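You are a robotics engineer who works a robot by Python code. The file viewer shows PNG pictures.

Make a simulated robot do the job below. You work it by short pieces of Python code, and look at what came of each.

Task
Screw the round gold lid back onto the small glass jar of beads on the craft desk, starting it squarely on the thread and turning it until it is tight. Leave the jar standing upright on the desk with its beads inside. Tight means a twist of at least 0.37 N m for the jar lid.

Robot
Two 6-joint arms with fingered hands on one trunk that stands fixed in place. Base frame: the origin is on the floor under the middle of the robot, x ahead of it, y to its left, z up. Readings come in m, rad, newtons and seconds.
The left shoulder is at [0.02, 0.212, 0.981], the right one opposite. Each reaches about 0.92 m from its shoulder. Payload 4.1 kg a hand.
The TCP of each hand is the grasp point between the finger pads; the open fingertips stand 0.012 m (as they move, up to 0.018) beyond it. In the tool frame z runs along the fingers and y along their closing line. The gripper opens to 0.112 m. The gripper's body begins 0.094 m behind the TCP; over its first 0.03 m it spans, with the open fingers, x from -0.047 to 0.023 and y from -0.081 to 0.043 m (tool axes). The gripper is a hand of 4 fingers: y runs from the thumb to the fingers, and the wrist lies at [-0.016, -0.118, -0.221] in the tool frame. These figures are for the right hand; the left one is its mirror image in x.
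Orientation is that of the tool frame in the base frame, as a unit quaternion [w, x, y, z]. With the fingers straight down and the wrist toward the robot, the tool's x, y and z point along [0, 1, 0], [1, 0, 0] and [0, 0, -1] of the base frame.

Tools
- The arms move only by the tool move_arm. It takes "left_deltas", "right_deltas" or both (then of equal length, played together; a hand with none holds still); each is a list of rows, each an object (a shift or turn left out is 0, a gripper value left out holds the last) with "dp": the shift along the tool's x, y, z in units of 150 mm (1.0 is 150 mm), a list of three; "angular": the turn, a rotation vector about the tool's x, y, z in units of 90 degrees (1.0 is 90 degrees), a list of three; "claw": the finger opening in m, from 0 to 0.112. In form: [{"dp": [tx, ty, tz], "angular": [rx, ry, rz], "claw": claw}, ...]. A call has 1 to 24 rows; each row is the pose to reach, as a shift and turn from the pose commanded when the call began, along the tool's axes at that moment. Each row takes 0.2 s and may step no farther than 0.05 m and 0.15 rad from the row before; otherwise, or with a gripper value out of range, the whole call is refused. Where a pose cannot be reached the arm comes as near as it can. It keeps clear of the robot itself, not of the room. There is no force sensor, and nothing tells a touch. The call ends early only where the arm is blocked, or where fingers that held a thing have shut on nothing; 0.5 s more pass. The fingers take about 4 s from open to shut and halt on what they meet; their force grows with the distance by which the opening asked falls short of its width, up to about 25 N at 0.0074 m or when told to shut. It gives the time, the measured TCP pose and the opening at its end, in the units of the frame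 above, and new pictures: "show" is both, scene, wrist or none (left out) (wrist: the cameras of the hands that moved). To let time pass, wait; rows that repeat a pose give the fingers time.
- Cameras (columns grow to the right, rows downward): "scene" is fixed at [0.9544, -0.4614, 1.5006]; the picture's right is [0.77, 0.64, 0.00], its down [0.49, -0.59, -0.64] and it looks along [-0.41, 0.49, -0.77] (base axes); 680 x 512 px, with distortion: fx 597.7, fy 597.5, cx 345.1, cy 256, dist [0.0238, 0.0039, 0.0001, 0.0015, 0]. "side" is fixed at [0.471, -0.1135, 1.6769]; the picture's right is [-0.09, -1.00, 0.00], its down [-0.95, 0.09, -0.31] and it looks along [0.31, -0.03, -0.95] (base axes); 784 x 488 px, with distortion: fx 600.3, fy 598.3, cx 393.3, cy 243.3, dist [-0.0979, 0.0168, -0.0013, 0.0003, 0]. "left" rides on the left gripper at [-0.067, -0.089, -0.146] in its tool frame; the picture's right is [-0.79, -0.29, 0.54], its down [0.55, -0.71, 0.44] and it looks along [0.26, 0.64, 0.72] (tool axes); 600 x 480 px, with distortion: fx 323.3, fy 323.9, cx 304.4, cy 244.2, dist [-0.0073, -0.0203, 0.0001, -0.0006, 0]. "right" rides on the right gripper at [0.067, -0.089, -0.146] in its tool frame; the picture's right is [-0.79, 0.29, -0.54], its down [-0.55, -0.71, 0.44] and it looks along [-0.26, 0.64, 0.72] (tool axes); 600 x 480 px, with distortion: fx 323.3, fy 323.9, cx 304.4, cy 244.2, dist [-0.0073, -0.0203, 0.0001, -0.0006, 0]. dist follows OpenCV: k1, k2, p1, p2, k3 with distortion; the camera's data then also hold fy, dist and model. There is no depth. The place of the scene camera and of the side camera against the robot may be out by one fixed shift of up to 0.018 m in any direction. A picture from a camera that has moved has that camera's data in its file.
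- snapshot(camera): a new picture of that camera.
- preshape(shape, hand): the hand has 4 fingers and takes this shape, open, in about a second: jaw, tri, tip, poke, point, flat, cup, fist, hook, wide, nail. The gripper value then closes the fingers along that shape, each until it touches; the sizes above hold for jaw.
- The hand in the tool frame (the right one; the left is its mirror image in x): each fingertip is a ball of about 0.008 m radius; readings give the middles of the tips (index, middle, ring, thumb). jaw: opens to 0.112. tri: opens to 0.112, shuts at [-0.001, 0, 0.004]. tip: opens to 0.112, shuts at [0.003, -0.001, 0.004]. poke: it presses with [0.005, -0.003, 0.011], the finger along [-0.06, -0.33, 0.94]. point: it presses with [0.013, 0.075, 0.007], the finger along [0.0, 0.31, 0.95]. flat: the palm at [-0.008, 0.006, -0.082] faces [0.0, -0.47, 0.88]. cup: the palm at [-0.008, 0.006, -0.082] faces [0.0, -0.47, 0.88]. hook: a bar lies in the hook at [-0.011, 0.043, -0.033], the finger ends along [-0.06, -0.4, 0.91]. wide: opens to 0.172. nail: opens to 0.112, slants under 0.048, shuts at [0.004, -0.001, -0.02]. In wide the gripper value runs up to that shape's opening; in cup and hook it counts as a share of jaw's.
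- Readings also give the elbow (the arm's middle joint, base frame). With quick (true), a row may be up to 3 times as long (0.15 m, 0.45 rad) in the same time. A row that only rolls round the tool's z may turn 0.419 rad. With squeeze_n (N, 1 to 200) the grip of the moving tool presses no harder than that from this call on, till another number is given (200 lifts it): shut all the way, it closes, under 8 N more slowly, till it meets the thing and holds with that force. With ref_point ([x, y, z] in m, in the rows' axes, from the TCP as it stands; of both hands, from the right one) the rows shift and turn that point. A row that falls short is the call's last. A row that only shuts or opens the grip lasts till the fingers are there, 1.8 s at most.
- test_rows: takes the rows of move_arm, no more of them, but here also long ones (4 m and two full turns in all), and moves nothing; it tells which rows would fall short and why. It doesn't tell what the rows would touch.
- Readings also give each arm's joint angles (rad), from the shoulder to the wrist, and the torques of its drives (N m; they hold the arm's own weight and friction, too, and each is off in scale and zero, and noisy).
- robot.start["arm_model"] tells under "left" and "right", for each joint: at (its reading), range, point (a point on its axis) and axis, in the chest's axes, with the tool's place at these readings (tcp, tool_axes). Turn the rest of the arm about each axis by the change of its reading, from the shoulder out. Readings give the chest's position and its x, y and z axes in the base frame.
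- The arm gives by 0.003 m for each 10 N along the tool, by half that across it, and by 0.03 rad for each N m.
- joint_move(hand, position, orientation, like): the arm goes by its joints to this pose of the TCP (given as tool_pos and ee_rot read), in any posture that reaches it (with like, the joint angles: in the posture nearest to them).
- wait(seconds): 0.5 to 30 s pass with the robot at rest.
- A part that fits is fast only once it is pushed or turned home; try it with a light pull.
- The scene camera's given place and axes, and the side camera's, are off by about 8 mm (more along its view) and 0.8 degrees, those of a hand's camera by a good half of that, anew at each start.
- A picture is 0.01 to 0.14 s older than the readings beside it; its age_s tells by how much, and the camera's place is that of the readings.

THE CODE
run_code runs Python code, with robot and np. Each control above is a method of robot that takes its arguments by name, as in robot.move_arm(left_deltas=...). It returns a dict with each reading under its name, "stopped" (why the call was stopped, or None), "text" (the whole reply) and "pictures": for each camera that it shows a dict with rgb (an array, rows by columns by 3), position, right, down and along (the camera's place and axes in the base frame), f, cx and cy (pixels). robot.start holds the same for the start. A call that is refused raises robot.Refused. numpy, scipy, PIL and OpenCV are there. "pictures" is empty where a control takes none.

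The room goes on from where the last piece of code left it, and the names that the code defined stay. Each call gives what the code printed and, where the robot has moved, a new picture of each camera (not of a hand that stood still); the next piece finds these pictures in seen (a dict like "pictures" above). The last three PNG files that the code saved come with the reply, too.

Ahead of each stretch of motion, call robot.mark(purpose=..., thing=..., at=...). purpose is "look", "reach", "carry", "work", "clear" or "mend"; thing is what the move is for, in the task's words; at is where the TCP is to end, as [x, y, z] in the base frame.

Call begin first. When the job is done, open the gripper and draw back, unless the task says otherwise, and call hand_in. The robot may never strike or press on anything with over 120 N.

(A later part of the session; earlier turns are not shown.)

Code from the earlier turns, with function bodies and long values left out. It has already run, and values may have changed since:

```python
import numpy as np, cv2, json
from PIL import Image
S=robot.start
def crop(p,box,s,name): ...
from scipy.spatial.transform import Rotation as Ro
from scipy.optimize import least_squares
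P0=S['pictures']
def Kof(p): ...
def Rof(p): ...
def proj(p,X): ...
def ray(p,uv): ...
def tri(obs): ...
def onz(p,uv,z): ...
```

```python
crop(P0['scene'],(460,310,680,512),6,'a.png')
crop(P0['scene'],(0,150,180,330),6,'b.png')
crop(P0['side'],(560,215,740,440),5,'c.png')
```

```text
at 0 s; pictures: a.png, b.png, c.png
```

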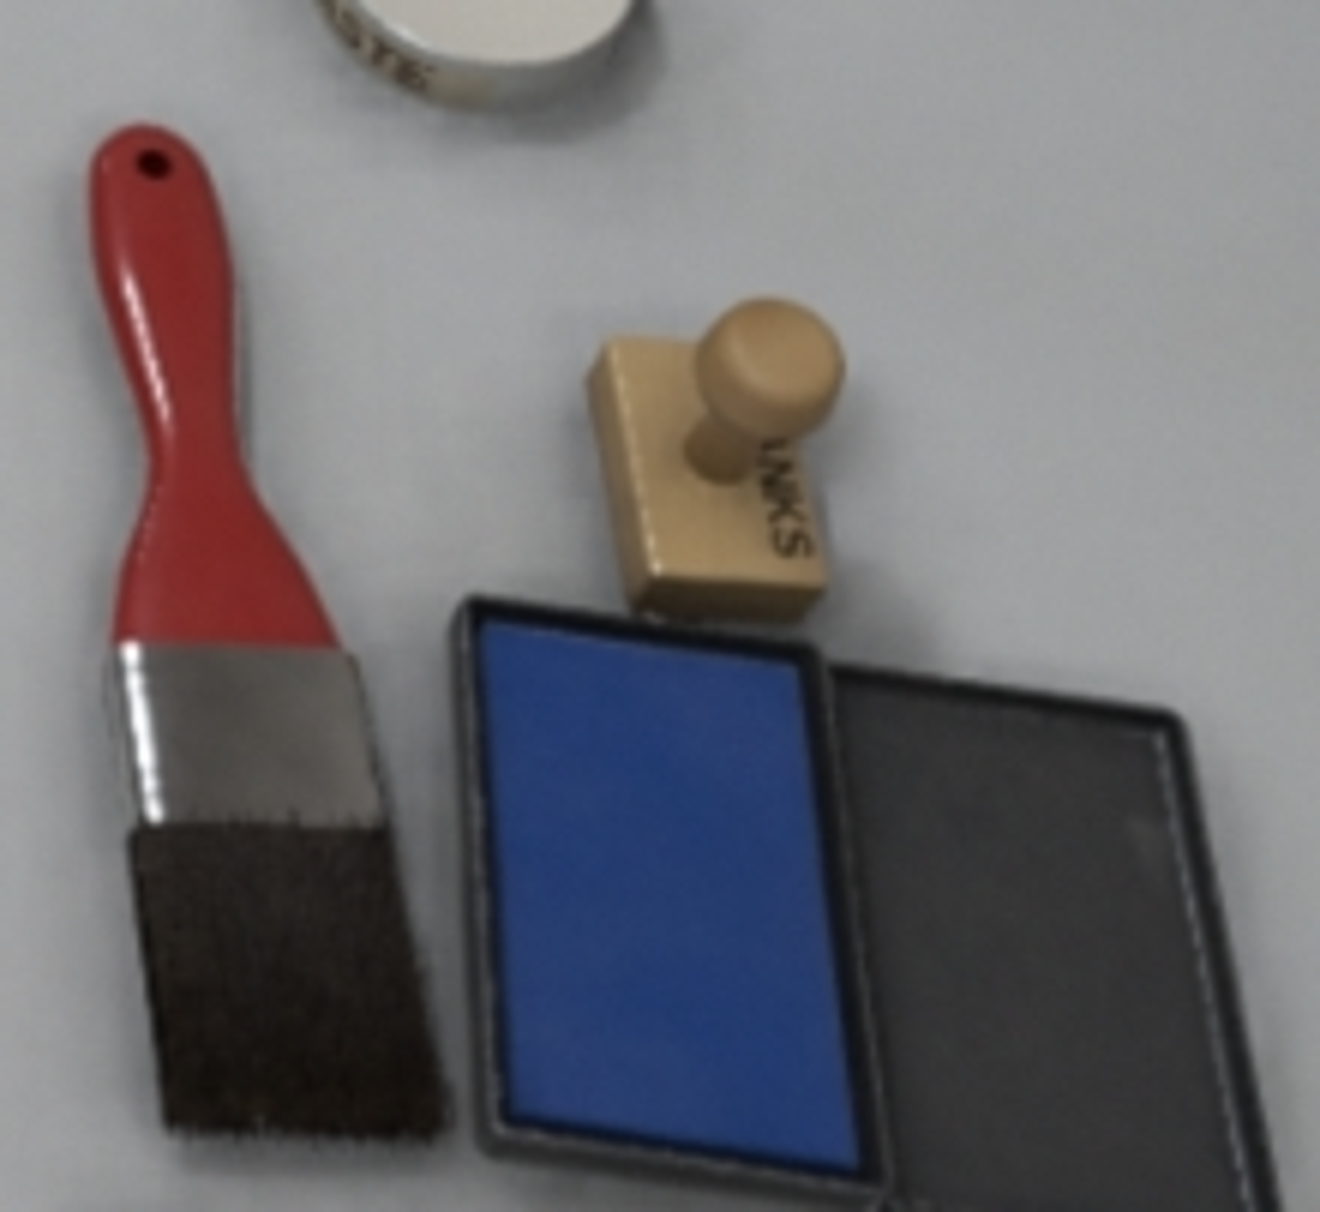

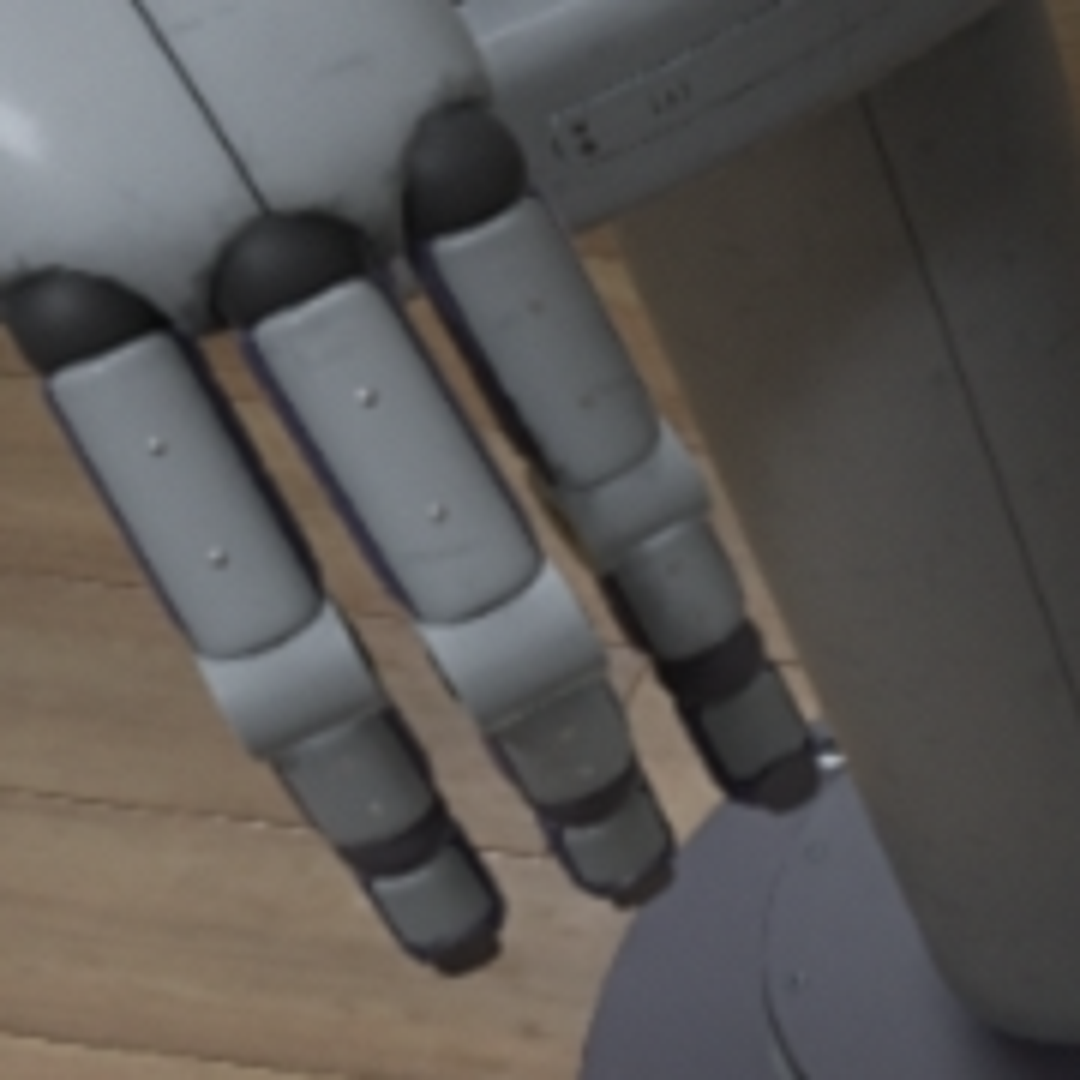

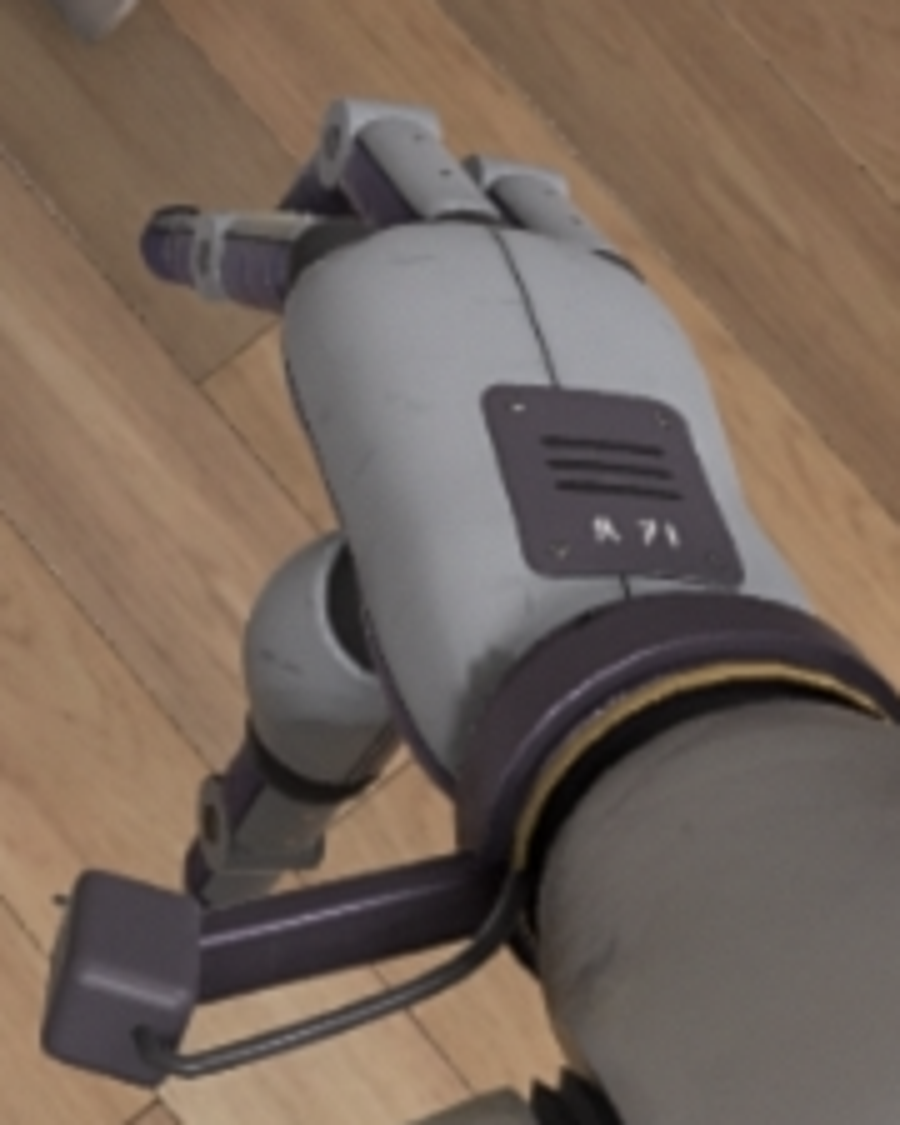

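```python
def C(x0,y0,s): return lambda u,v:(x0+u/s-.5,y0+v/s-.5)
sc1=C(330,160,5);si1=C(90,225,5);l1=C(250,190,5);si2=C(280,10,5);r2=C(0,10,5);l2=C(280,0,6);sc2=C(460,310,6)
def Q2R(q): return Ro.from_quat([q[1],q[2],q[3],q[0]]).as_matrix()
def R2Q(R):
    q=Ro.from_matrix(R).as_quat(); return [q[3],q[0],q[1],q[2]]
# views: name -> (camera, picture)
V={k:(k,P0[k]) for k in P0}
OB={
'cA':{'scene':sc1(70,638),'side':si1(1281,545),'left':l1(1069,144)},
'cB':{'scene':sc1(542,722),'side':si1(1053,169),'left':l1(612,74)},
'cC':{'scene':sc1(583,458),'side':si1(768,337),'left':l1(483,357)},
'cD':{'scene':sc1(139,388),'side':si1(989,723),'left':l1(934,494)},
'wA':{'scene':sc1(166,319),'side':si1(891,770),'left':l1(881,603)},
'wB':{'scene':sc1(603,346),'side':si1(631,413),'left':l1(414,496)},
'wC':{'scene':sc1(600,127),'left':l1(302,831)},
'wD':{'scene':sc1(190,102),'side':si1(613,990),'left':l1(770,1024)},
'pA':{'scene':sc1(705,359),'side':si1(576,330),'left':l1(331,473)},
'pB':{'scene':sc1(1034,411),'side':si1(435,68),'left':l1(118,392)},
'pC':{'scene':sc1(1044,106),'side':si1(45,291)},
'y1':{'side':si2(1198,474),'right':r2(1324,762),'left':l2(980,50)},
'y2':{'side':si2(1478,766),'right':r2(1435,1057)},
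'y3':{'side':si2(1254,938),'right':r2(1205,1079),'left':l2(1416,148)},
'y4':{'side':si2(974,637),'right':r2(1092,746)},
'R1':{'side':si2(739,175),'right':r2(1082,364),'left':l2(586,233)},
'R2':{'side':si2(848,294),'right':r2(1123,483),'left':l2(490,443)},
'R3':{'side':si2(619,441),'right':r2(872,437)},
'R4':{'side':si2(511,316),'right':r2(839,310)},
'B1':{'side':si2(412,376),'right':r2(720,279),'scene':sc2(858,1168)},
'B2':{'side':si2(517,499),'right':r2(754,411),'scene':sc2(512,1110)},
'B3':{'side':si2(273,654),'right':r2(422,345),'scene':sc2(482,622)},
'B4':{'side':si2(170,524),'right':r2(406,211),'scene':sc2(797,668)},
'H':{'side':si2(127,974),'right':r2(22,457),'scene':sc2(152,163),'left':l2(402,1025)},
'T1':{'side':si2(1249,244),'right':r2(1430,641)},
}
OB['R1']['left']=l2(427,272);OB['R2']['left']=l2(586,233);OB['R3']['left']=l2(490,443);OB['R4']['left']=l2(343,476)
OB['B1']['left']=l2(297,558);OB['B2']['left']=l2(450,532);OB['B3']['left']=l2(350,768);OB['B4']['left']=l2(197,780)
def tips(r,h):
    return np.array(r[h+'_tool_pos'])+np.array(r[h+'_fingertips'])@Q2R(r[h+'_ee_rot']).T
tR=tips(S,'right');tL=tips(S,'left')
sc3=C(0,150,6);si3=C(560,215,5)
KN=[('scene',tR[2],sc3(445,915),2.5),('scene',tR[1],sc3(617,850),2.5),('scene',tR[0],sc3(765,755),2.5),('side',tR[0],si3(178,243),2),('side',tL[0],si1(542,648),2)]
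for v,X,uv,s in KN: print(v,proj(P0[v],X)[0]-uv)
cams=['scene','side','left','right']
def corr(p,c):
    R=Rof(p); U,_,Vt=np.linalg.svd(R); R=U@Vt
    q=dict(p); q['position']=np.array(p['position'])+R@c[:3]
    R2=R@Ro.from_rotvec(c[3:]).as_matrix(); q['right'],q['down'],q['along']=R2.T
    return q
def BA():
    names=list(OB)
    X0=np.array([tri([(V[v][1],uv) for v,uv in OB[n].items()])[0] for n in names])
    def unpack(x): return {c:x[6*i:6*i+6] for i,c in enumerate(cams)},x[24:27],x[27],x[28:].reshape(-1,3)
    def res(x,verbose=False):
        cc,sh,zd,X=unpack(x);r=[]
        PV={v:corr(p,cc[c]) for v,(c,p) in V.items()}
        for v in V:
            idx=[i for i,n in enumerate(names) if v in OB[n]]
            if not idx: continue
            e=proj(PV[v],X[idx])-np.array([OB[names[i]][v] for i in idx]); r+=list(e.ravel()/0.4)
            if verbose: print(v,'rms',e.std().round(2),'max',names[idx[np.abs(e).max(1).argmax()]],np.abs(e).max().round(2))
        for i,n in enumerate(names):
            if n[0] in 'cwpy': r.append((X[i,2]-zd)/0.0003)
        for v,Xk,uv,s in KN:
            e=(proj(PV[v],Xk)[0]-uv); r+=list(e/s)
            if verbose: print('  kn',v,e.round(1))
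        for c in cams:
            if c in('scene','side'):
                r+=list((cc[c][:3]-Rof(P0[c]).T@sh)/np.array([.005,.005,.008]))+list(cc[c][3:]/np.radians(.5))
            else: r+=list(cc[c][:3]/np.array([.003,.003,.004]))+list(cc[c][3:]/np.radians(.3))
        r+=list(sh/.008)
        return np.array(r)
    x0=np.r_[np.zeros(27),0.8,X0.ravel()]
    o=least_squares(res,x0,x_scale=1e-3);res(o.x,True)
    cc,sh,zd,X=unpack(o.x); cov=np.linalg.inv(o.jac.T@o.jac)
    print('desk',zd,np.sqrt(cov[27,27]),'shift',sh,'sd pt',np.sqrt(np.diag(cov))[28:31])
    for c in cams: print(c,cc[c][:3],np.degrees(cc[c][3:]))
    return cc,zd,dict(zip(names,X))
CC,ZD,XP=BA()
PC={k:corr(P0[k],CC[k]) for k in P0}
print('lid',tri([(PC['scene'],(340+362/6-.5,300+218/6-.5)),(PC['side'],(320+245/7-.5,140+810/7-.5)),(PC['right'],(122/6-.5,110+378/6-.5)),(PC['left'],l2(802,980))]))
print('rim',tri([(PC['scene'],(340+356/6-.5,300+805/6-.5)),(PC['side'],(320+850/7-.5,140+232/7-.5)),(PC['right'],(1020/6-.5,110+202/6-.5)),(PC['left'],l2(880,270))]))
for a,b in [('cA','cB'),('cB','cC'),('wA','wB'),('wB','wC'),('y1','y2'),('y2','y3')]: print(a,b,np.linalg.norm(XP[a]-XP[b]))
print(XP)
```

```text
scene [ 6.7657 14.7737]
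scene [ 4.5412 15.2677]
scene [ 4.5225 16.2445]
side [5.7182 4.4156]
side [ 4.516  -0.2334]
scene rms 0.17 max B1 0.32
right rms 0.23 max B3 0.56
left rms 0.33 max B3 1.38
side rms 0.24 max B2 0.59
  kn scene [1.1 0.1]
  kn scene [-1.   0.8]
  kn scene [-1.   1.8]
  kn side [-0.3  1.6]
  kn side [-1.1 -1.4]
desk 0.7826964028814702 0.0028885963115791555 shift [ 0.0035 -0.0059 -0.0059] sd pt [0.0017 0.0015 0.0029]
scene [0.0035 0.0142 0.0008] [0.0313 0.1038 0.4451]
side [0.0081 0.0019 0.0004] [-0.019  -0.1308  0.2479]
left [-0.0005  0.0012  0.0024] [-0.3444  0.0843 -0.1181]
right [0.0012 0.0006 0.0016] [-0.2266  0.3113  0.1104]
lid (array([ 0.7447, -0.0852,  0.7954]), [array([-0.4, -0.2]), array([-0.3,  0.1]), array([ 1. , -0.3]), array([-0.1,  0.4])])
rim (array([ 0.8386, -0.2253,  0.8644]), [array([-0.4,  0.1]), array([-0.5,  0.1]), array([ 0.5, -0.1]), array([-0. ,  0.1])])
cA cB 0.1395452259173247
cB cC 0.10147830260175224
wA wB 0.13924363954464958
wB wC 0.10122932561044487
y1 y2 0.13930063731626524
y2 y3 0.10103337689341764
{'cA': array([ 0.6275, -0.0623,  0.7827]), 'cB': array([ 0.7524, -0.0001,  0.7827]), 'cC': array([0.7069, 0.0907, 0.7827]), 'cD': array([0.5822, 0.0279, 0.7826]), 'wA': array([0.5707, 0.0568, 0.7827]), 'wB': array([0.6868, 0.1337, 0.7828]), 'wC': array([0.6308, 0.2181, 0.7827]), 'wD': array([0.5146, 0.1416, 0.7827]), 'pA': array([0.7145, 0.1503, 0.7827]), 'pB': array([0.8052, 0.196 , 0.7826]), 'pC': array([0.7428, 0.3214, 0.7827]), 'y1': array([ 0.9912, -0.3868,  0.7827]), 'y2': array([ 0.8728, -0.4602,  0.7827]), 'y3': array([ 0.8182, -0.3751,  0.7826]), 'y4': array([ 0.9363, -0.3005,  0.7827]), 'R1': array([ 1.117 , -0.2408,  0.7989]), 'R2': array([ 1.0653, -0.274 ,  0.7959]), 'R3': array([ 1.0153, -0.1887,  0.7948]), 'R4': array([ 1.0686, -0.157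 ,  0.7954]), 'B1': array([ 1.0476, -0.1212,  0.7969]), 'B2': array([ 0.9939, -0.1529,  0.7969]), 'B3': array([ 0.9441, -0.0676,  0.7967]), 'B4': array([ 0.9978, -0.0366,  0.7966]), 'H': array([ 0.8358, -0.0147,  0.7969]), 'T1': array([ 1.0672, -0.4131,  0.805 ])}
at 0 s; pictures: none, as the robot has not moved
```

```python
def snap(cam,n=1):
    ims=[]
    for i in range(n):
        r=robot.snapshot(camera=cam); p=r['pictures'][cam]; ims.append(np.asarray(p['rgb'],float))
    p=dict(p); p['rgb']=np.mean(ims,0); p['sd']=np.std(ims,0).mean(); return p
A={c:snap(c,4) for c in cams}
print({c:A[c]['sd'] for c in cams})
def green(p,box,s):
    im=np.asarray(p['rgb'],np.float32)[box[1]:box[3],box[0]:box[2]]
    g=cv2.GaussianBlur(im[...,1]-im[...,0],(0,0),0.7); g=g-np.median(g)
    g=np.clip(100+g*18,0,255); return cv2.resize(g,None,fx=s,fy=s,interpolation=cv2.INTER_CUBIC).clip(0,255).astype(np.uint8)
bx={'scene':(355,400,445,490),'side':(395,140,485,230),'right':(120,110,210,200),'left':(390,15,480,105)}
g=[green(A[c],bx[c],8) for c in bx]
Image.fromarray(np.vstack([np.hstack(g[:2]),np.hstack(g[2:])])).save('a.png')
def big(p,box,s):
    im=np.asarray(p['rgb'],np.float32)[box[1]:box[3],box[0]:box[2]]
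    return cv2.resize(im,None,fx=s,fy=s,interpolation=cv2.INTER_CUBIC).clip(0,255).astype(np.uint8)
g=[np.clip((big(A[c],bx[c],8).astype(float)-150)*3+128,0,255).astype(np.uint8) for c in bx]
Image.fromarray(np.vstack([np.hstack(g[:2]),np.hstack(g[2:])])).save('b.png')
```

```text
{'scene': np.float64(0.624339048066249), 'side': np.float64(0.6674170324793681), 'left': np.float64(3.9869751408771075), 'right': np.float64(5.945495179677779)}
at 0 s; pictures: a.png, b.png
```

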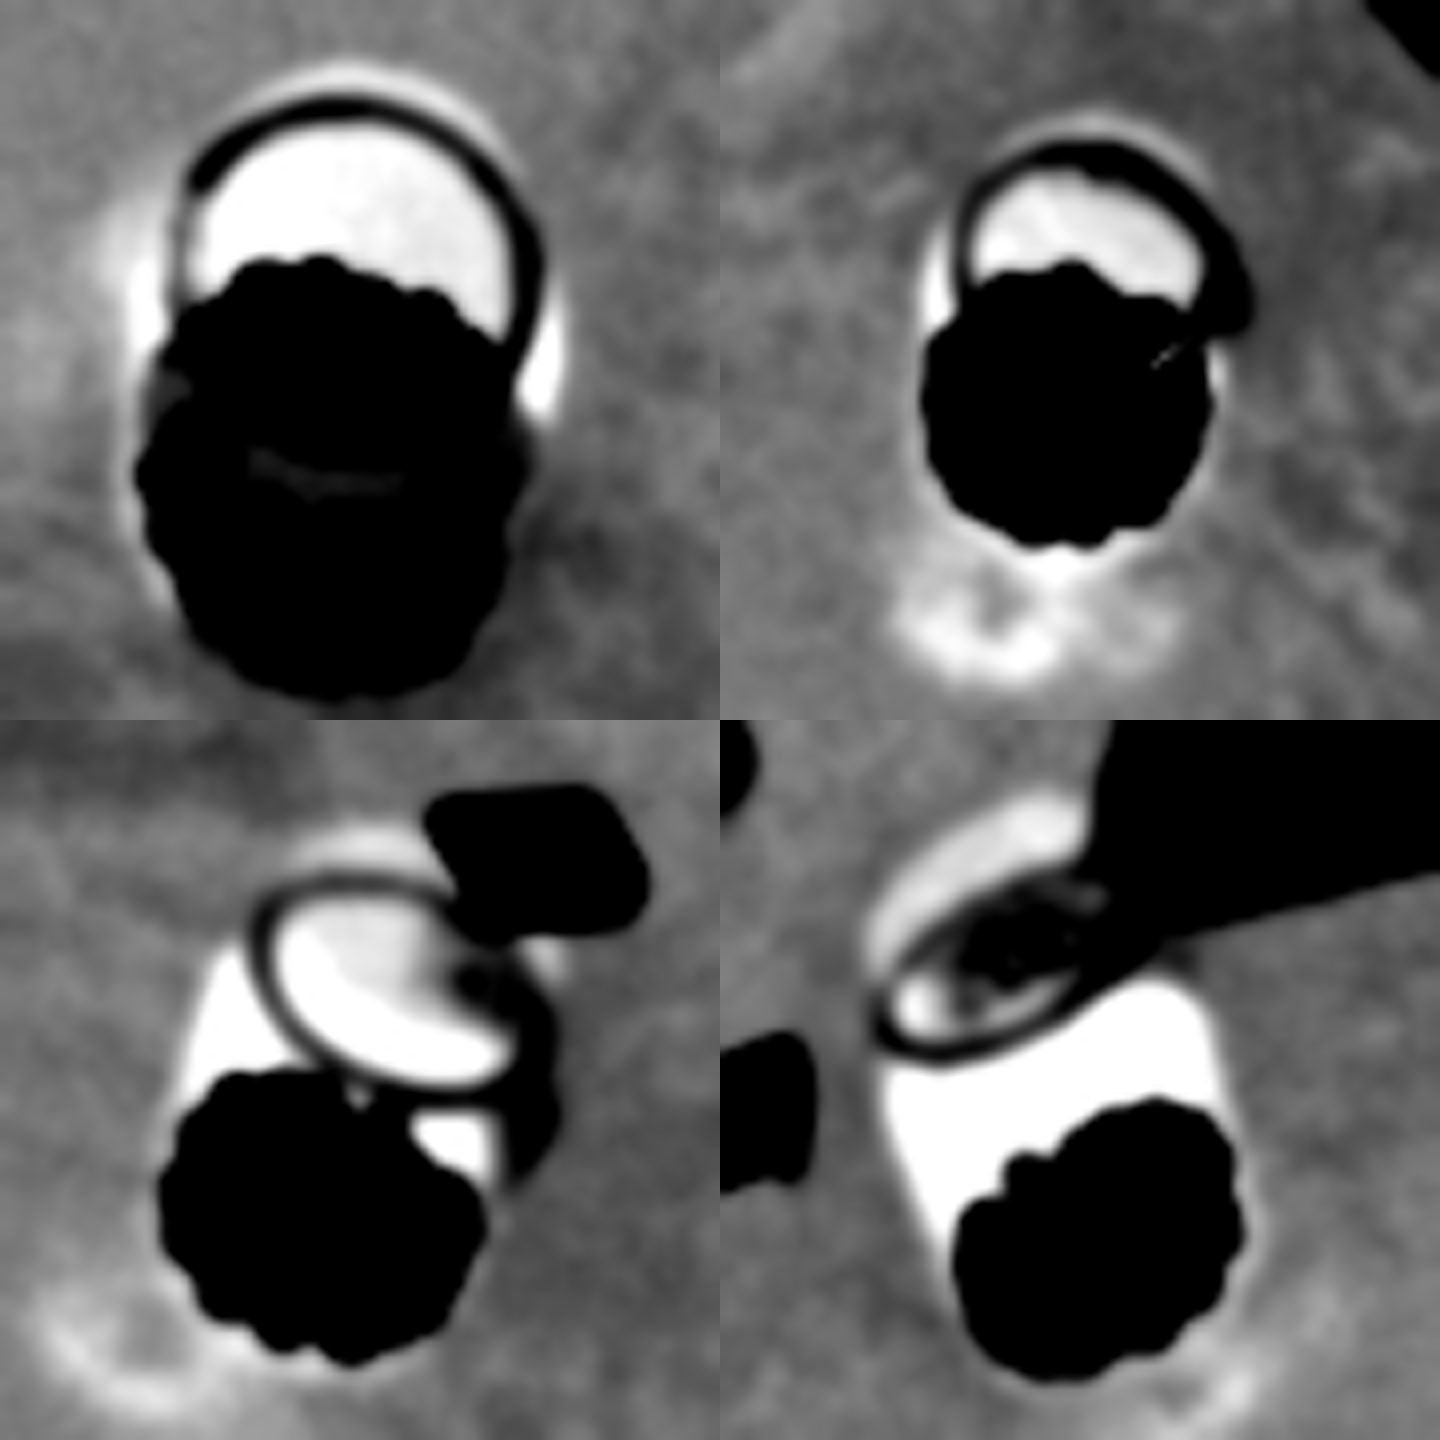

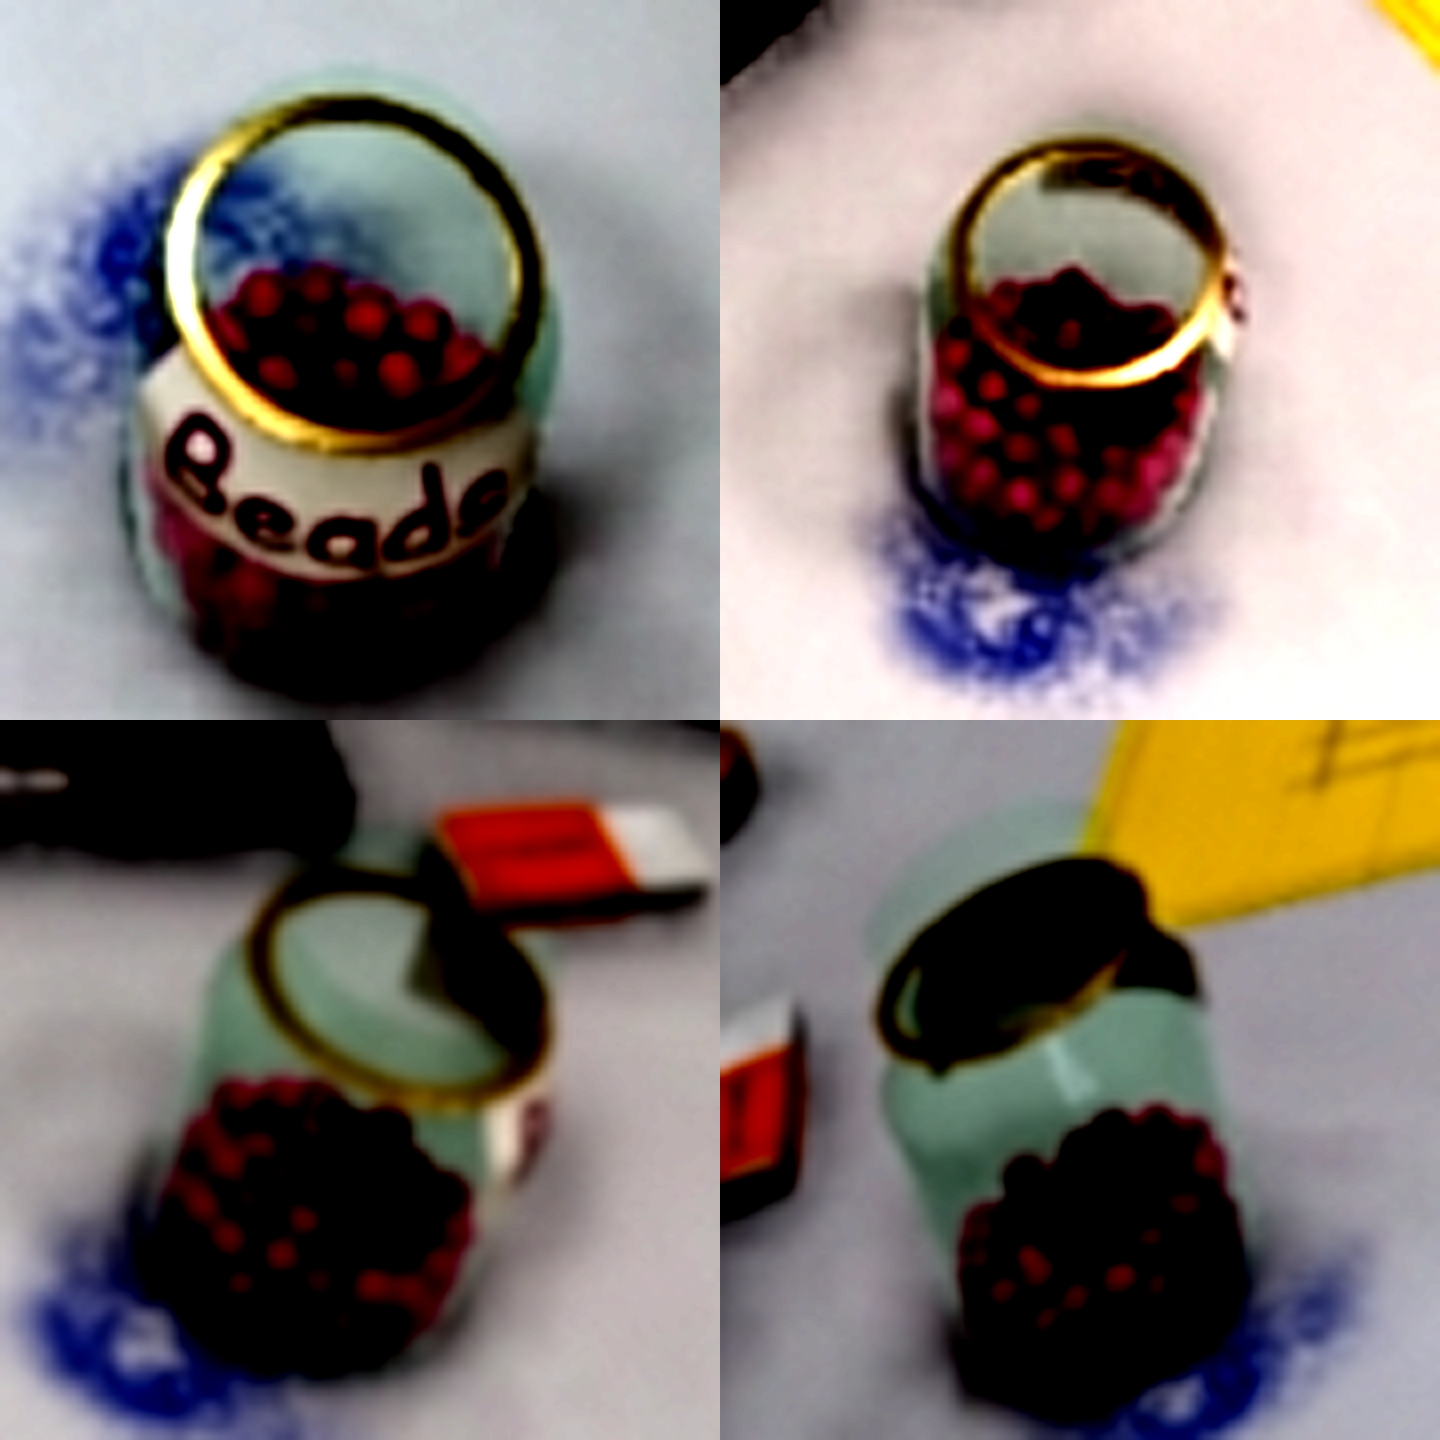

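```python
def circ(c,r,n=90,R=np.eye(3)):
    t=np.linspace(0,2*np.pi,n); return np.array(c)+np.c_[r*np.cos(t),r*np.sin(t),0*t]@R.T
def over(img,p,box,s,curves,pts=()):
    img=np.ascontiguousarray(img if img.ndim==3 else np.dstack([img]*3))
    for X,col in curves:
        uv=(proj(p,X)-box[:2]+.5)*s-.5
        cv2.polylines(img,[np.round(uv*16).astype(np.int32)],False,col,1,cv2.LINE_AA,4)
    for X,rad,col in pts:
        uv=(proj(p,X)[0]-box[:2]+.5)*s-.5; d=(np.array(X)-p['position'])@p['along']
        cv2.circle(img,(int(round(uv[0])),int(round(uv[1]))),int(round(rad*p['f']/d*s)),col,1,cv2.LINE_AA)
    return img
def quad(g,name): Image.fromarray(np.vstack([np.hstack(g[:2]),np.hstack(g[2:])])).save(name)
J=np.array([0.8386,-0.2256])
cur=[(circ([*J,0.8644],0.0245),(255,0,0)),(circ([*J,0.878],0.0225),(255,255,0)),(circ([*J,0.852],0.029),(0,255,255)),(circ([*J,ZD+.003],0.029),(0,255,255))]
quad([over(green(A[c],bx[c],8),PC[c],bx[c],8,cur) for c in bx],'a.png')
quad([over(big(A[c],bx[c],8),PC[c],bx[c],8,cur) for c in bx],'b.png')
L=np.array([0.7447,-0.0852])
bl={'scene':(370,308,430,368),'side':(325,226,385,286),'right':(0,145,60,205),'left':(385,136,445,196)}
cur=[(circ([*L,0.7955],0.025),(255,0,0)),(circ([*L,ZD],0.025),(0,255,255))]
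quad([over(big(A[c],bl[c],12),PC[c],bl[c],12,cur) for c in bl],'c.png')
```

```text
at 0 s; pictures: a.png, b.png, c.png
```

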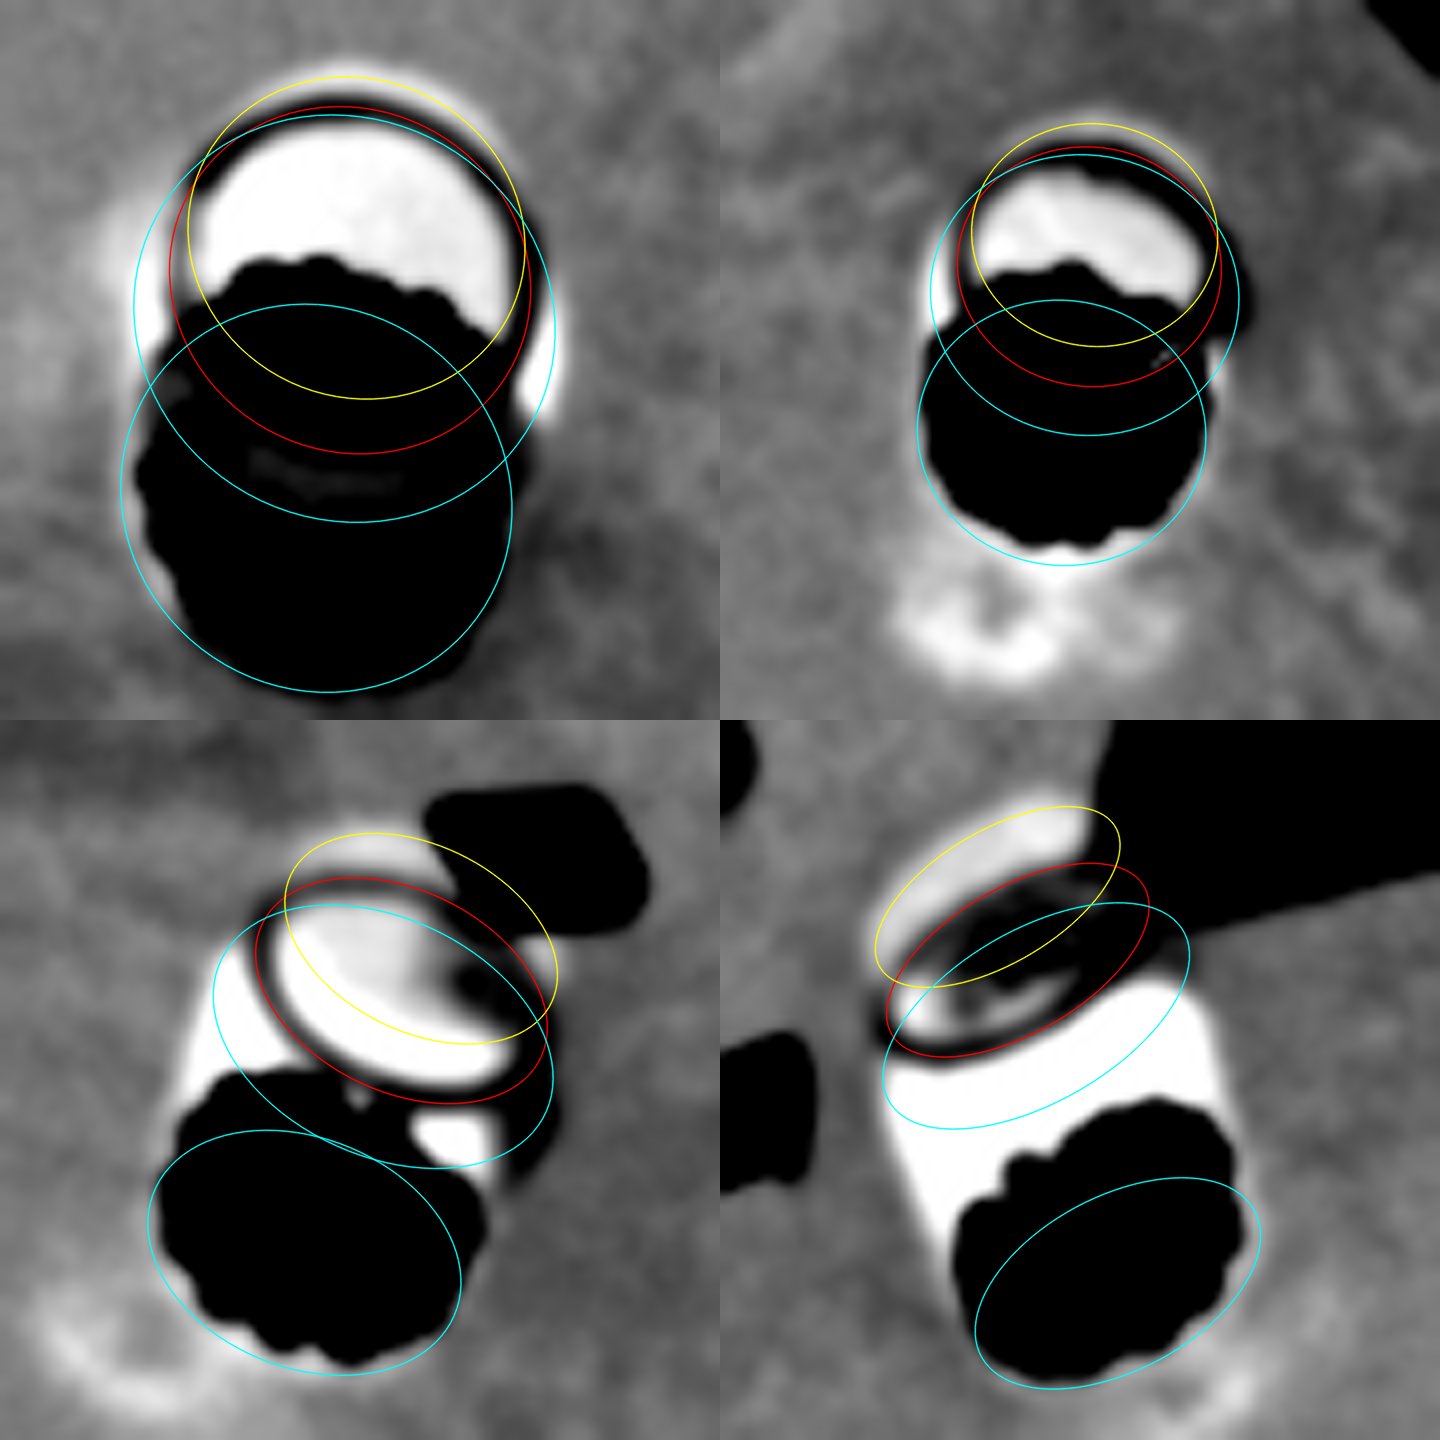

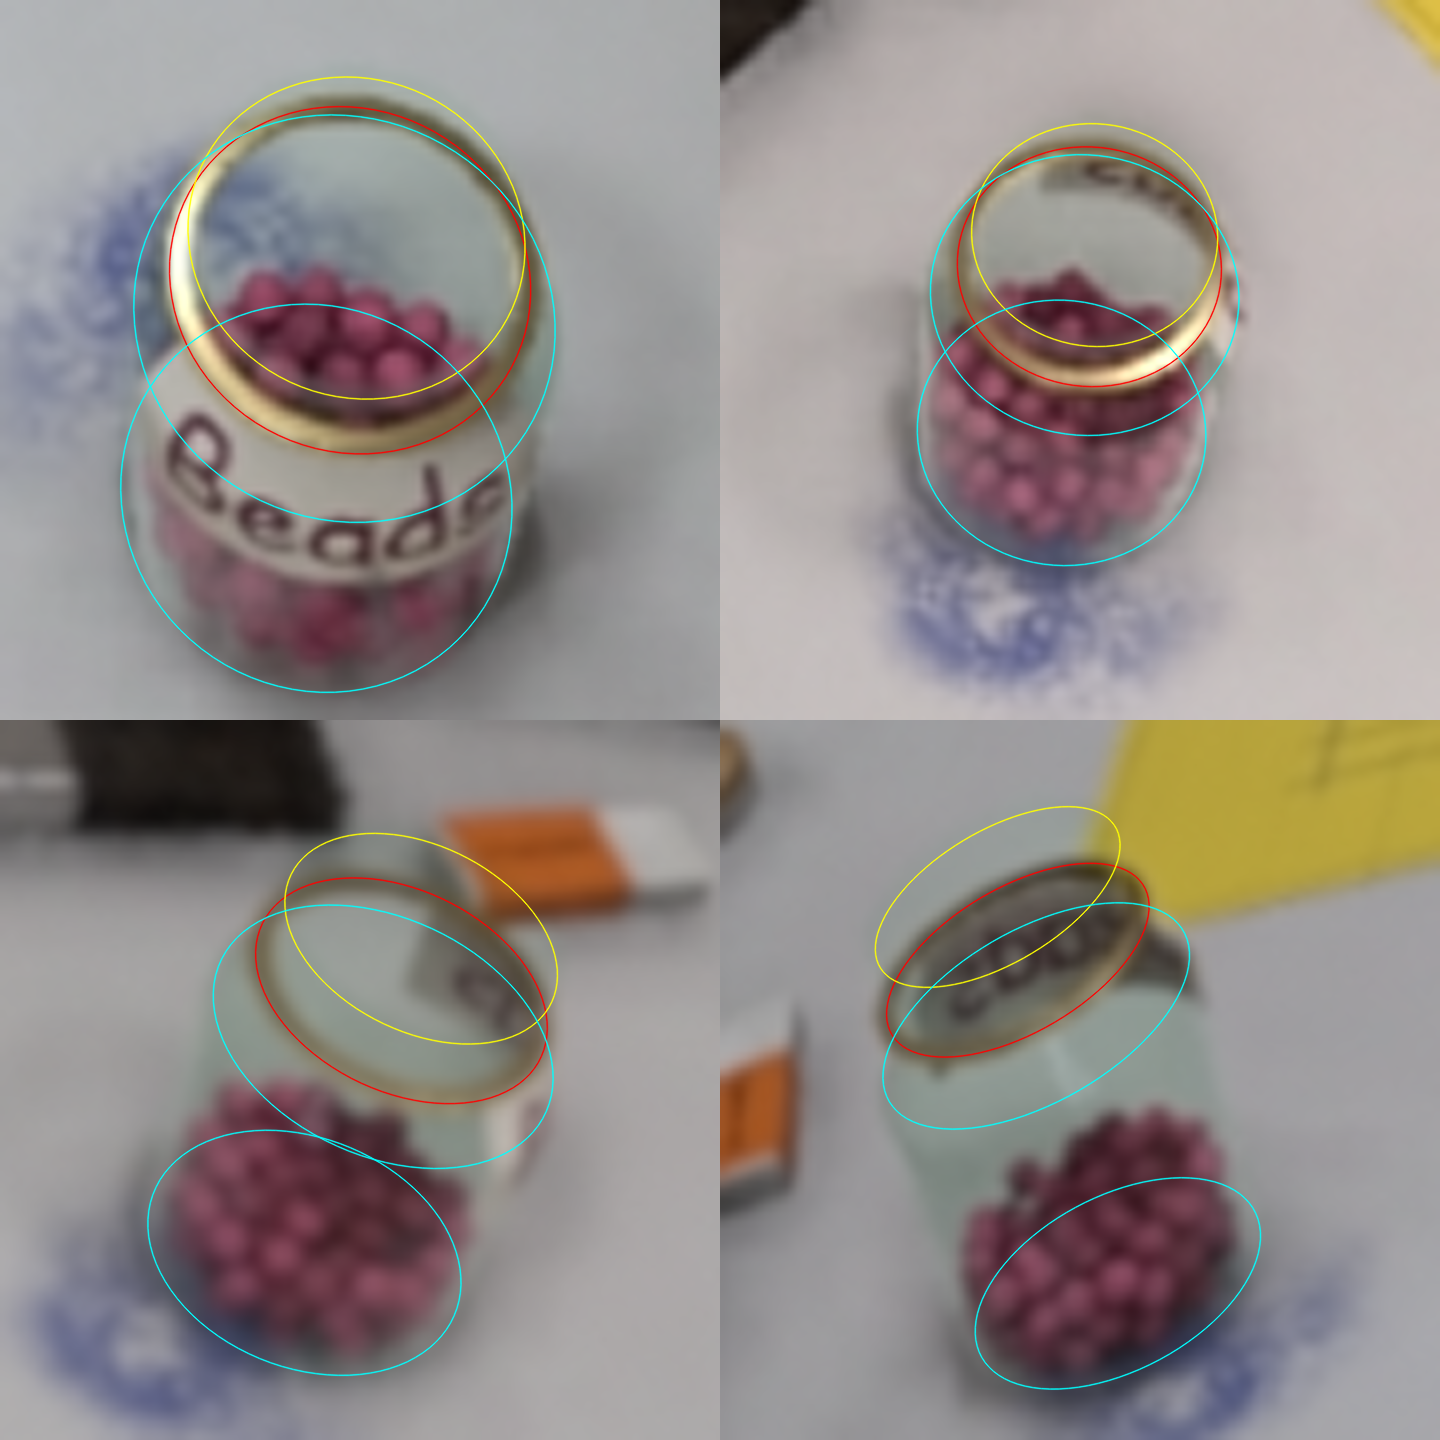

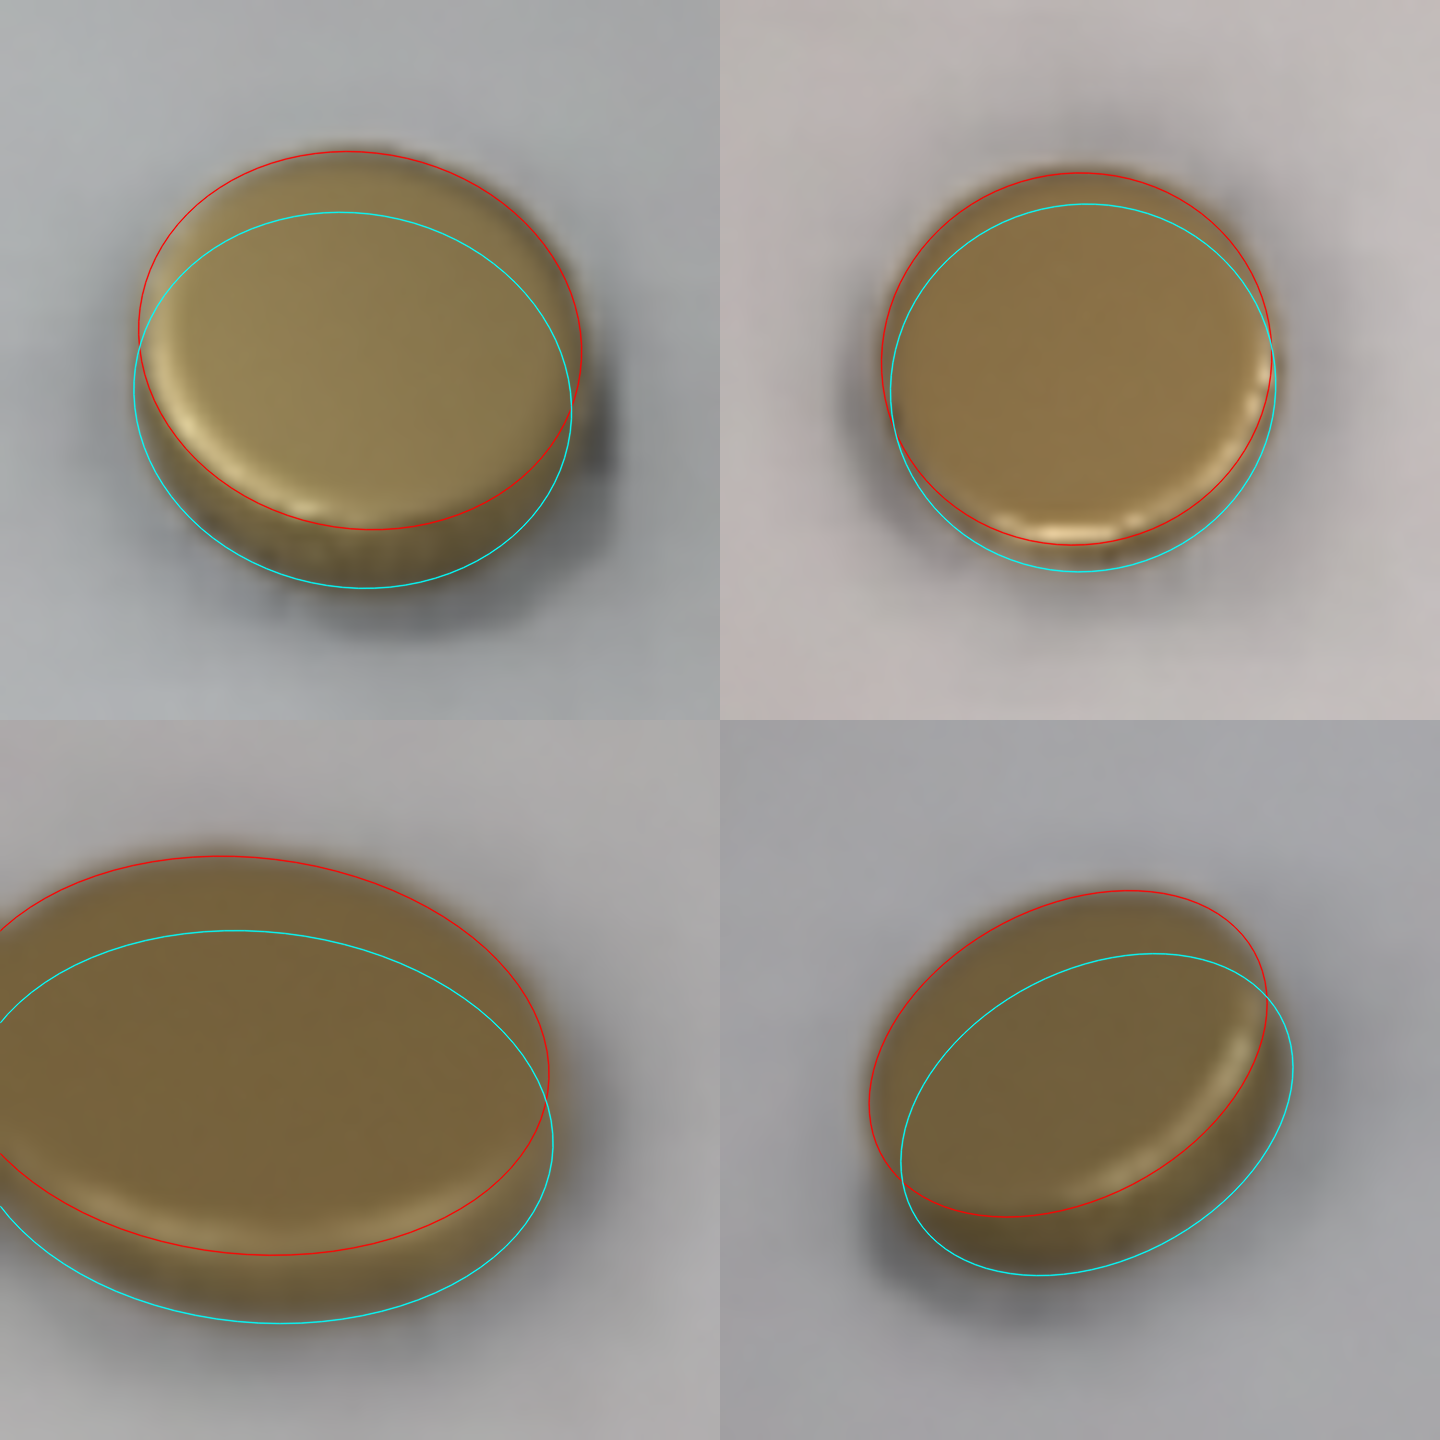

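```python
AM=S['arm_model'];CH=np.array([0,0,0.981])
JI=[0,1,3,4,5,6]
def rv(a,t):
    K=np.array([[0,-a[2],a[1]],[a[2],0,-a[0]],[-a[1],a[0],0]]);return np.eye(3)+np.sin(t)*K+(1-np.cos(t))*K@K
MD={h:dict(at=np.array(AM[h]['at']),pt=np.array(AM[h]['point']),ax=np.array([np.array(a)/max(np.linalg.norm(a),1e-9) for a in AM[h]['axis']]),tcp=np.array(AM[h]['tcp']),R=Ro.from_matrix(np.array(AM[h]['tool_axes']).T).as_matrix(),rg=np.array(AM[h]['range'])) for h in AM}
def fk(h,q):
    m=MD[h];R=np.eye(3);t=np.zeros(3);pts=[];axs=[]
    for i in JI:
        pts.append(R@m['pt'][i]+t+CH);axs.append(R@m['ax'][i])
        Ri=rv(m['ax'][i],q[i]-m['at'][i]);t=R@(m['pt'][i]-Ri@m['pt'][i])+t;R=R@Ri
    return R@m['tcp']+t+CH,R@m['R'],np.array(pts),np.array(axs)
def jac(h,q,at=None):
    p,R,pts,axs=fk(h,q); a=p if at is None else at
    return p,R,np.vstack([np.cross(axs,a-pts).T,axs.T])
def ik(h,p,R,q0,it=60):
    q=np.array(q0,float);rg=MD[h]['rg']
    for k in range(it):
        pp,RR,Jm=jac(h,q);e=np.r_[p-pp,0.3*Ro.from_matrix(R@RR.T).as_rotvec()];Jm[3:]*=0.3
        if np.linalg.norm(e)<1e-4:break
        dq=Jm.T@np.linalg.solve(Jm@Jm.T+2e-5*np.eye(6),e);dq*=min(1,.3/np.abs(dq).max())
        q[JI]+=dq;q=np.clip(q,rg[:,0],rg[:,1])
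    return q,np.linalg.norm(e)
def Rdown(yaw,tilt=0):
    y=np.array([np.cos(yaw),np.sin(yaw),0]);z=np.array([0,0,-1.]);R=np.c_[np.cross(y,z),y,z]
    return R@rv([1,0,0],-tilt)
def Rside(yaw,pitch=0):
    z=np.array([np.cos(yaw),np.sin(yaw),0]);x=np.array([0,0,1.]);return np.c_[x,np.cross(z,x),z]@rv([0,1,0],-pitch)
qL0=np.array(S['left_joint angles']);qR0=np.array(S['right_joint angles'])
print('edge',[onz(PC['scene'],uv,ZD) for uv in [sc1(160,0),sc1(5,780),(293,508),(378,80)]])
print('cutter',[onz(PC['scene'],uv,ZD) for uv in [(441,121),(550,128)]], 'press',[onz(PC['scene'],uv,ZD) for uv in [(553,211),(550,160)]])
r=np.radians
for tilt in (0,1,2,3,4):
  for yaw in (-35,-30,-25,-20,-15,-10,-5):
    q,e=ik('left',np.r_[L,0.801],Rdown(r(yaw),r(tilt)),qL0)
    if e<1e-3: print(tilt,yaw,q.round(2))
def rollrange(h,p,y0,q0):
    q,e=ik(h,p,Rdown(r(y0)),q0)
    if e>1e-3:return None
    out=[]
    for s in (1,-1):
        qq=q.copy();y=y0
        while abs(y-y0)<300:
            q2,e=ik(h,p,Rdown(r(y+5*s)),qq,25)
            if e>5e-4 or np.abs(q2-qq).max()>.6:break
            y+=5*s;qq=q2
        out.append((y,qq.round(2)))
    return out
for p in [(0.70,-0.1,.89),(0.66,0,.9),(0.6,0.08,.9),(0.57,0.12,.9),(0.52,0.2,.89),(0.5,0,.9),(0.45,0,.9),(0.55,0,.9)]:
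    print(p,rollrange('left',np.array(p),-10,qL0))
```

```text
edge [array([0.4743, 0.1758, 0.7827]), array([ 0.6451, -0.1128,  0.7827]), array([ 0.7806, -0.3404,  0.7827]), array([0.3514, 0.386 , 0.7827])]
cutter [array([0.5238, 0.3549, 0.7827]), array([0.6925, 0.463 , 0.7827])] press [array([0.7951, 0.2722, 0.7827]), array([0.7337, 0.3824, 0.7827])]
0 -15 [-0.47  1.52  0.    0.41 -0.56  0.78  0.41]
0 -10 [-0.48  1.51  0.    0.46 -0.66  0.78  0.57]
0 -5 [-0.49  1.55  0.    0.38 -0.7   0.84  0.66]
1 -25 [-0.44  1.53  0.    0.33 -0.38  0.78  0.1 ]
1 -20 [-0.45  1.46  0.    0.53 -0.53  0.68  0.33]
1 -15 [-0.46  1.44  0.    0.6  -0.65  0.66  0.52]
1 -10 [-0.47  1.44  0.    0.63 -0.75  0.68  0.68]
1 -5 [-0.48  1.45  0.    0.62 -0.81  0.72  0.81]
2 -30 [-0.43  1.51  0.    0.34 -0.29  0.77 -0.04]
2 -25 [-0.44  1.44  0.    0.55 -0.44  0.64  0.18]
2 -20 [-0.45  1.41  0.    0.66 -0.59  0.6   0.4 ]
2 -15 [-0.46  1.4   0.    0.71 -0.72  0.59  0.6 ]
2 -10 [-0.47  1.4   0.    0.73 -0.83  0.62  0.77]
2 -5 [-0.48  1.41  0.    0.72 -0.89  0.66  0.9 ]
3 -30 [-0.43  1.44  0.    0.53 -0.33  0.64  0.01]
3 -25 [-0.44  1.4   0.    0.66 -0.49  0.57  0.23]
3 -20 [-0.44  1.38  0.    0.75 -0.66  0.53  0.47]
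3 -15 [-0.45  1.37  0.    0.8  -0.8   0.54  0.68]
3 -10 [-0.46  1.37  0.    0.82 -0.91  0.57  0.85]
3 -5 [-0.47  1.39  0.    0.81 -0.97  0.62  0.99]
4 -35 [-0.41  1.46  0.    0.46 -0.21  0.68 -0.18]
4 -30 [-0.42  1.4   0.    0.62 -0.36  0.57  0.04]
4 -25 [-0.43  1.37  0.    0.74 -0.54  0.5   0.29]
4 -20 [-0.44  1.35  0.    0.82 -0.73  0.48  0.55]
4 -15 [-0.45  1.35  0.    0.87 -0.89  0.49  0.77]
4 -10 [-0.45  1.35  0.    0.89 -1.    0.52  0.95]
4 -5 [-0.47  1.36  0.    0.87 -1.06  0.58  1.07]
(0.7, -0.1, 0.89) [(15, array([-0.62,  1.34,  0.  ,  0.67, -0.9 ,  1.04,  1.2 ])), (-45, array([-0.48,  1.32,  0.  ,  0.42, -0.11,  0.94, -0.34]))]
(0.66, 0, 0.9) [(65, array([-0.59,  1.44,  0.  ,  0.39, -0.92,  1.65,  1.77])), (-80, array([-0.3 ,  1.27,  0.  ,  0.28,  0.24,  1.4 , -1.13]))]
(0.6, 0.08, 0.9) [(105, array([-0.52,  1.28,  0.  ,  0.66, -0.73,  1.88,  2.4 ])), (-110, array([-0.21,  1.16,  0.  ,  0.44,  0.3 ,  1.69, -1.66]))]
(0.57, 0.12, 0.9) [(125, array([-0.45,  1.19,  0.  ,  0.77, -0.58,  1.94,  2.71])), (-25, array([-0.18,  0.53,  0.  ,  2.03, -1.44,  0.13,  1.04]))]
(0.52, 0.2, 0.89) [(140, array([-0.33,  0.95,  0.  ,  1.21, -0.48,  1.77,  2.97])), (-20, array([ 0.12,  0.39,  0.  ,  2.16, -2.53,  0.02,  1.95]))]
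(0.5, 0, 0.9) [(125, array([-0.67,  1.19,  0.  ,  0.88, -0.4 ,  1.94,  2.95])), (-45, array([-0.38,  0.55,  0.  ,  2.14, -1.51,  0.04,  1.01]))]
(0.45, 0, 0.9) [(115, array([-0.75,  1.01,  0.  ,  1.31, -0.42,  1.71,  2.95])), (-45, array([-0.26,  0.48,  0.  ,  2.17, -2.79, -0.03,  2.2 ]))]
(0.55, 0, 0.9) [(110, array([-0.65,  1.33,  0.  ,  0.62, -0.6 ,  1.99,  2.6 ])), (-35, array([-0.4 ,  0.63,  0.  ,  1.98, -1.36,  0.15,  1.01]))]
at 0 s; pictures: none, as the robot has not moved
```

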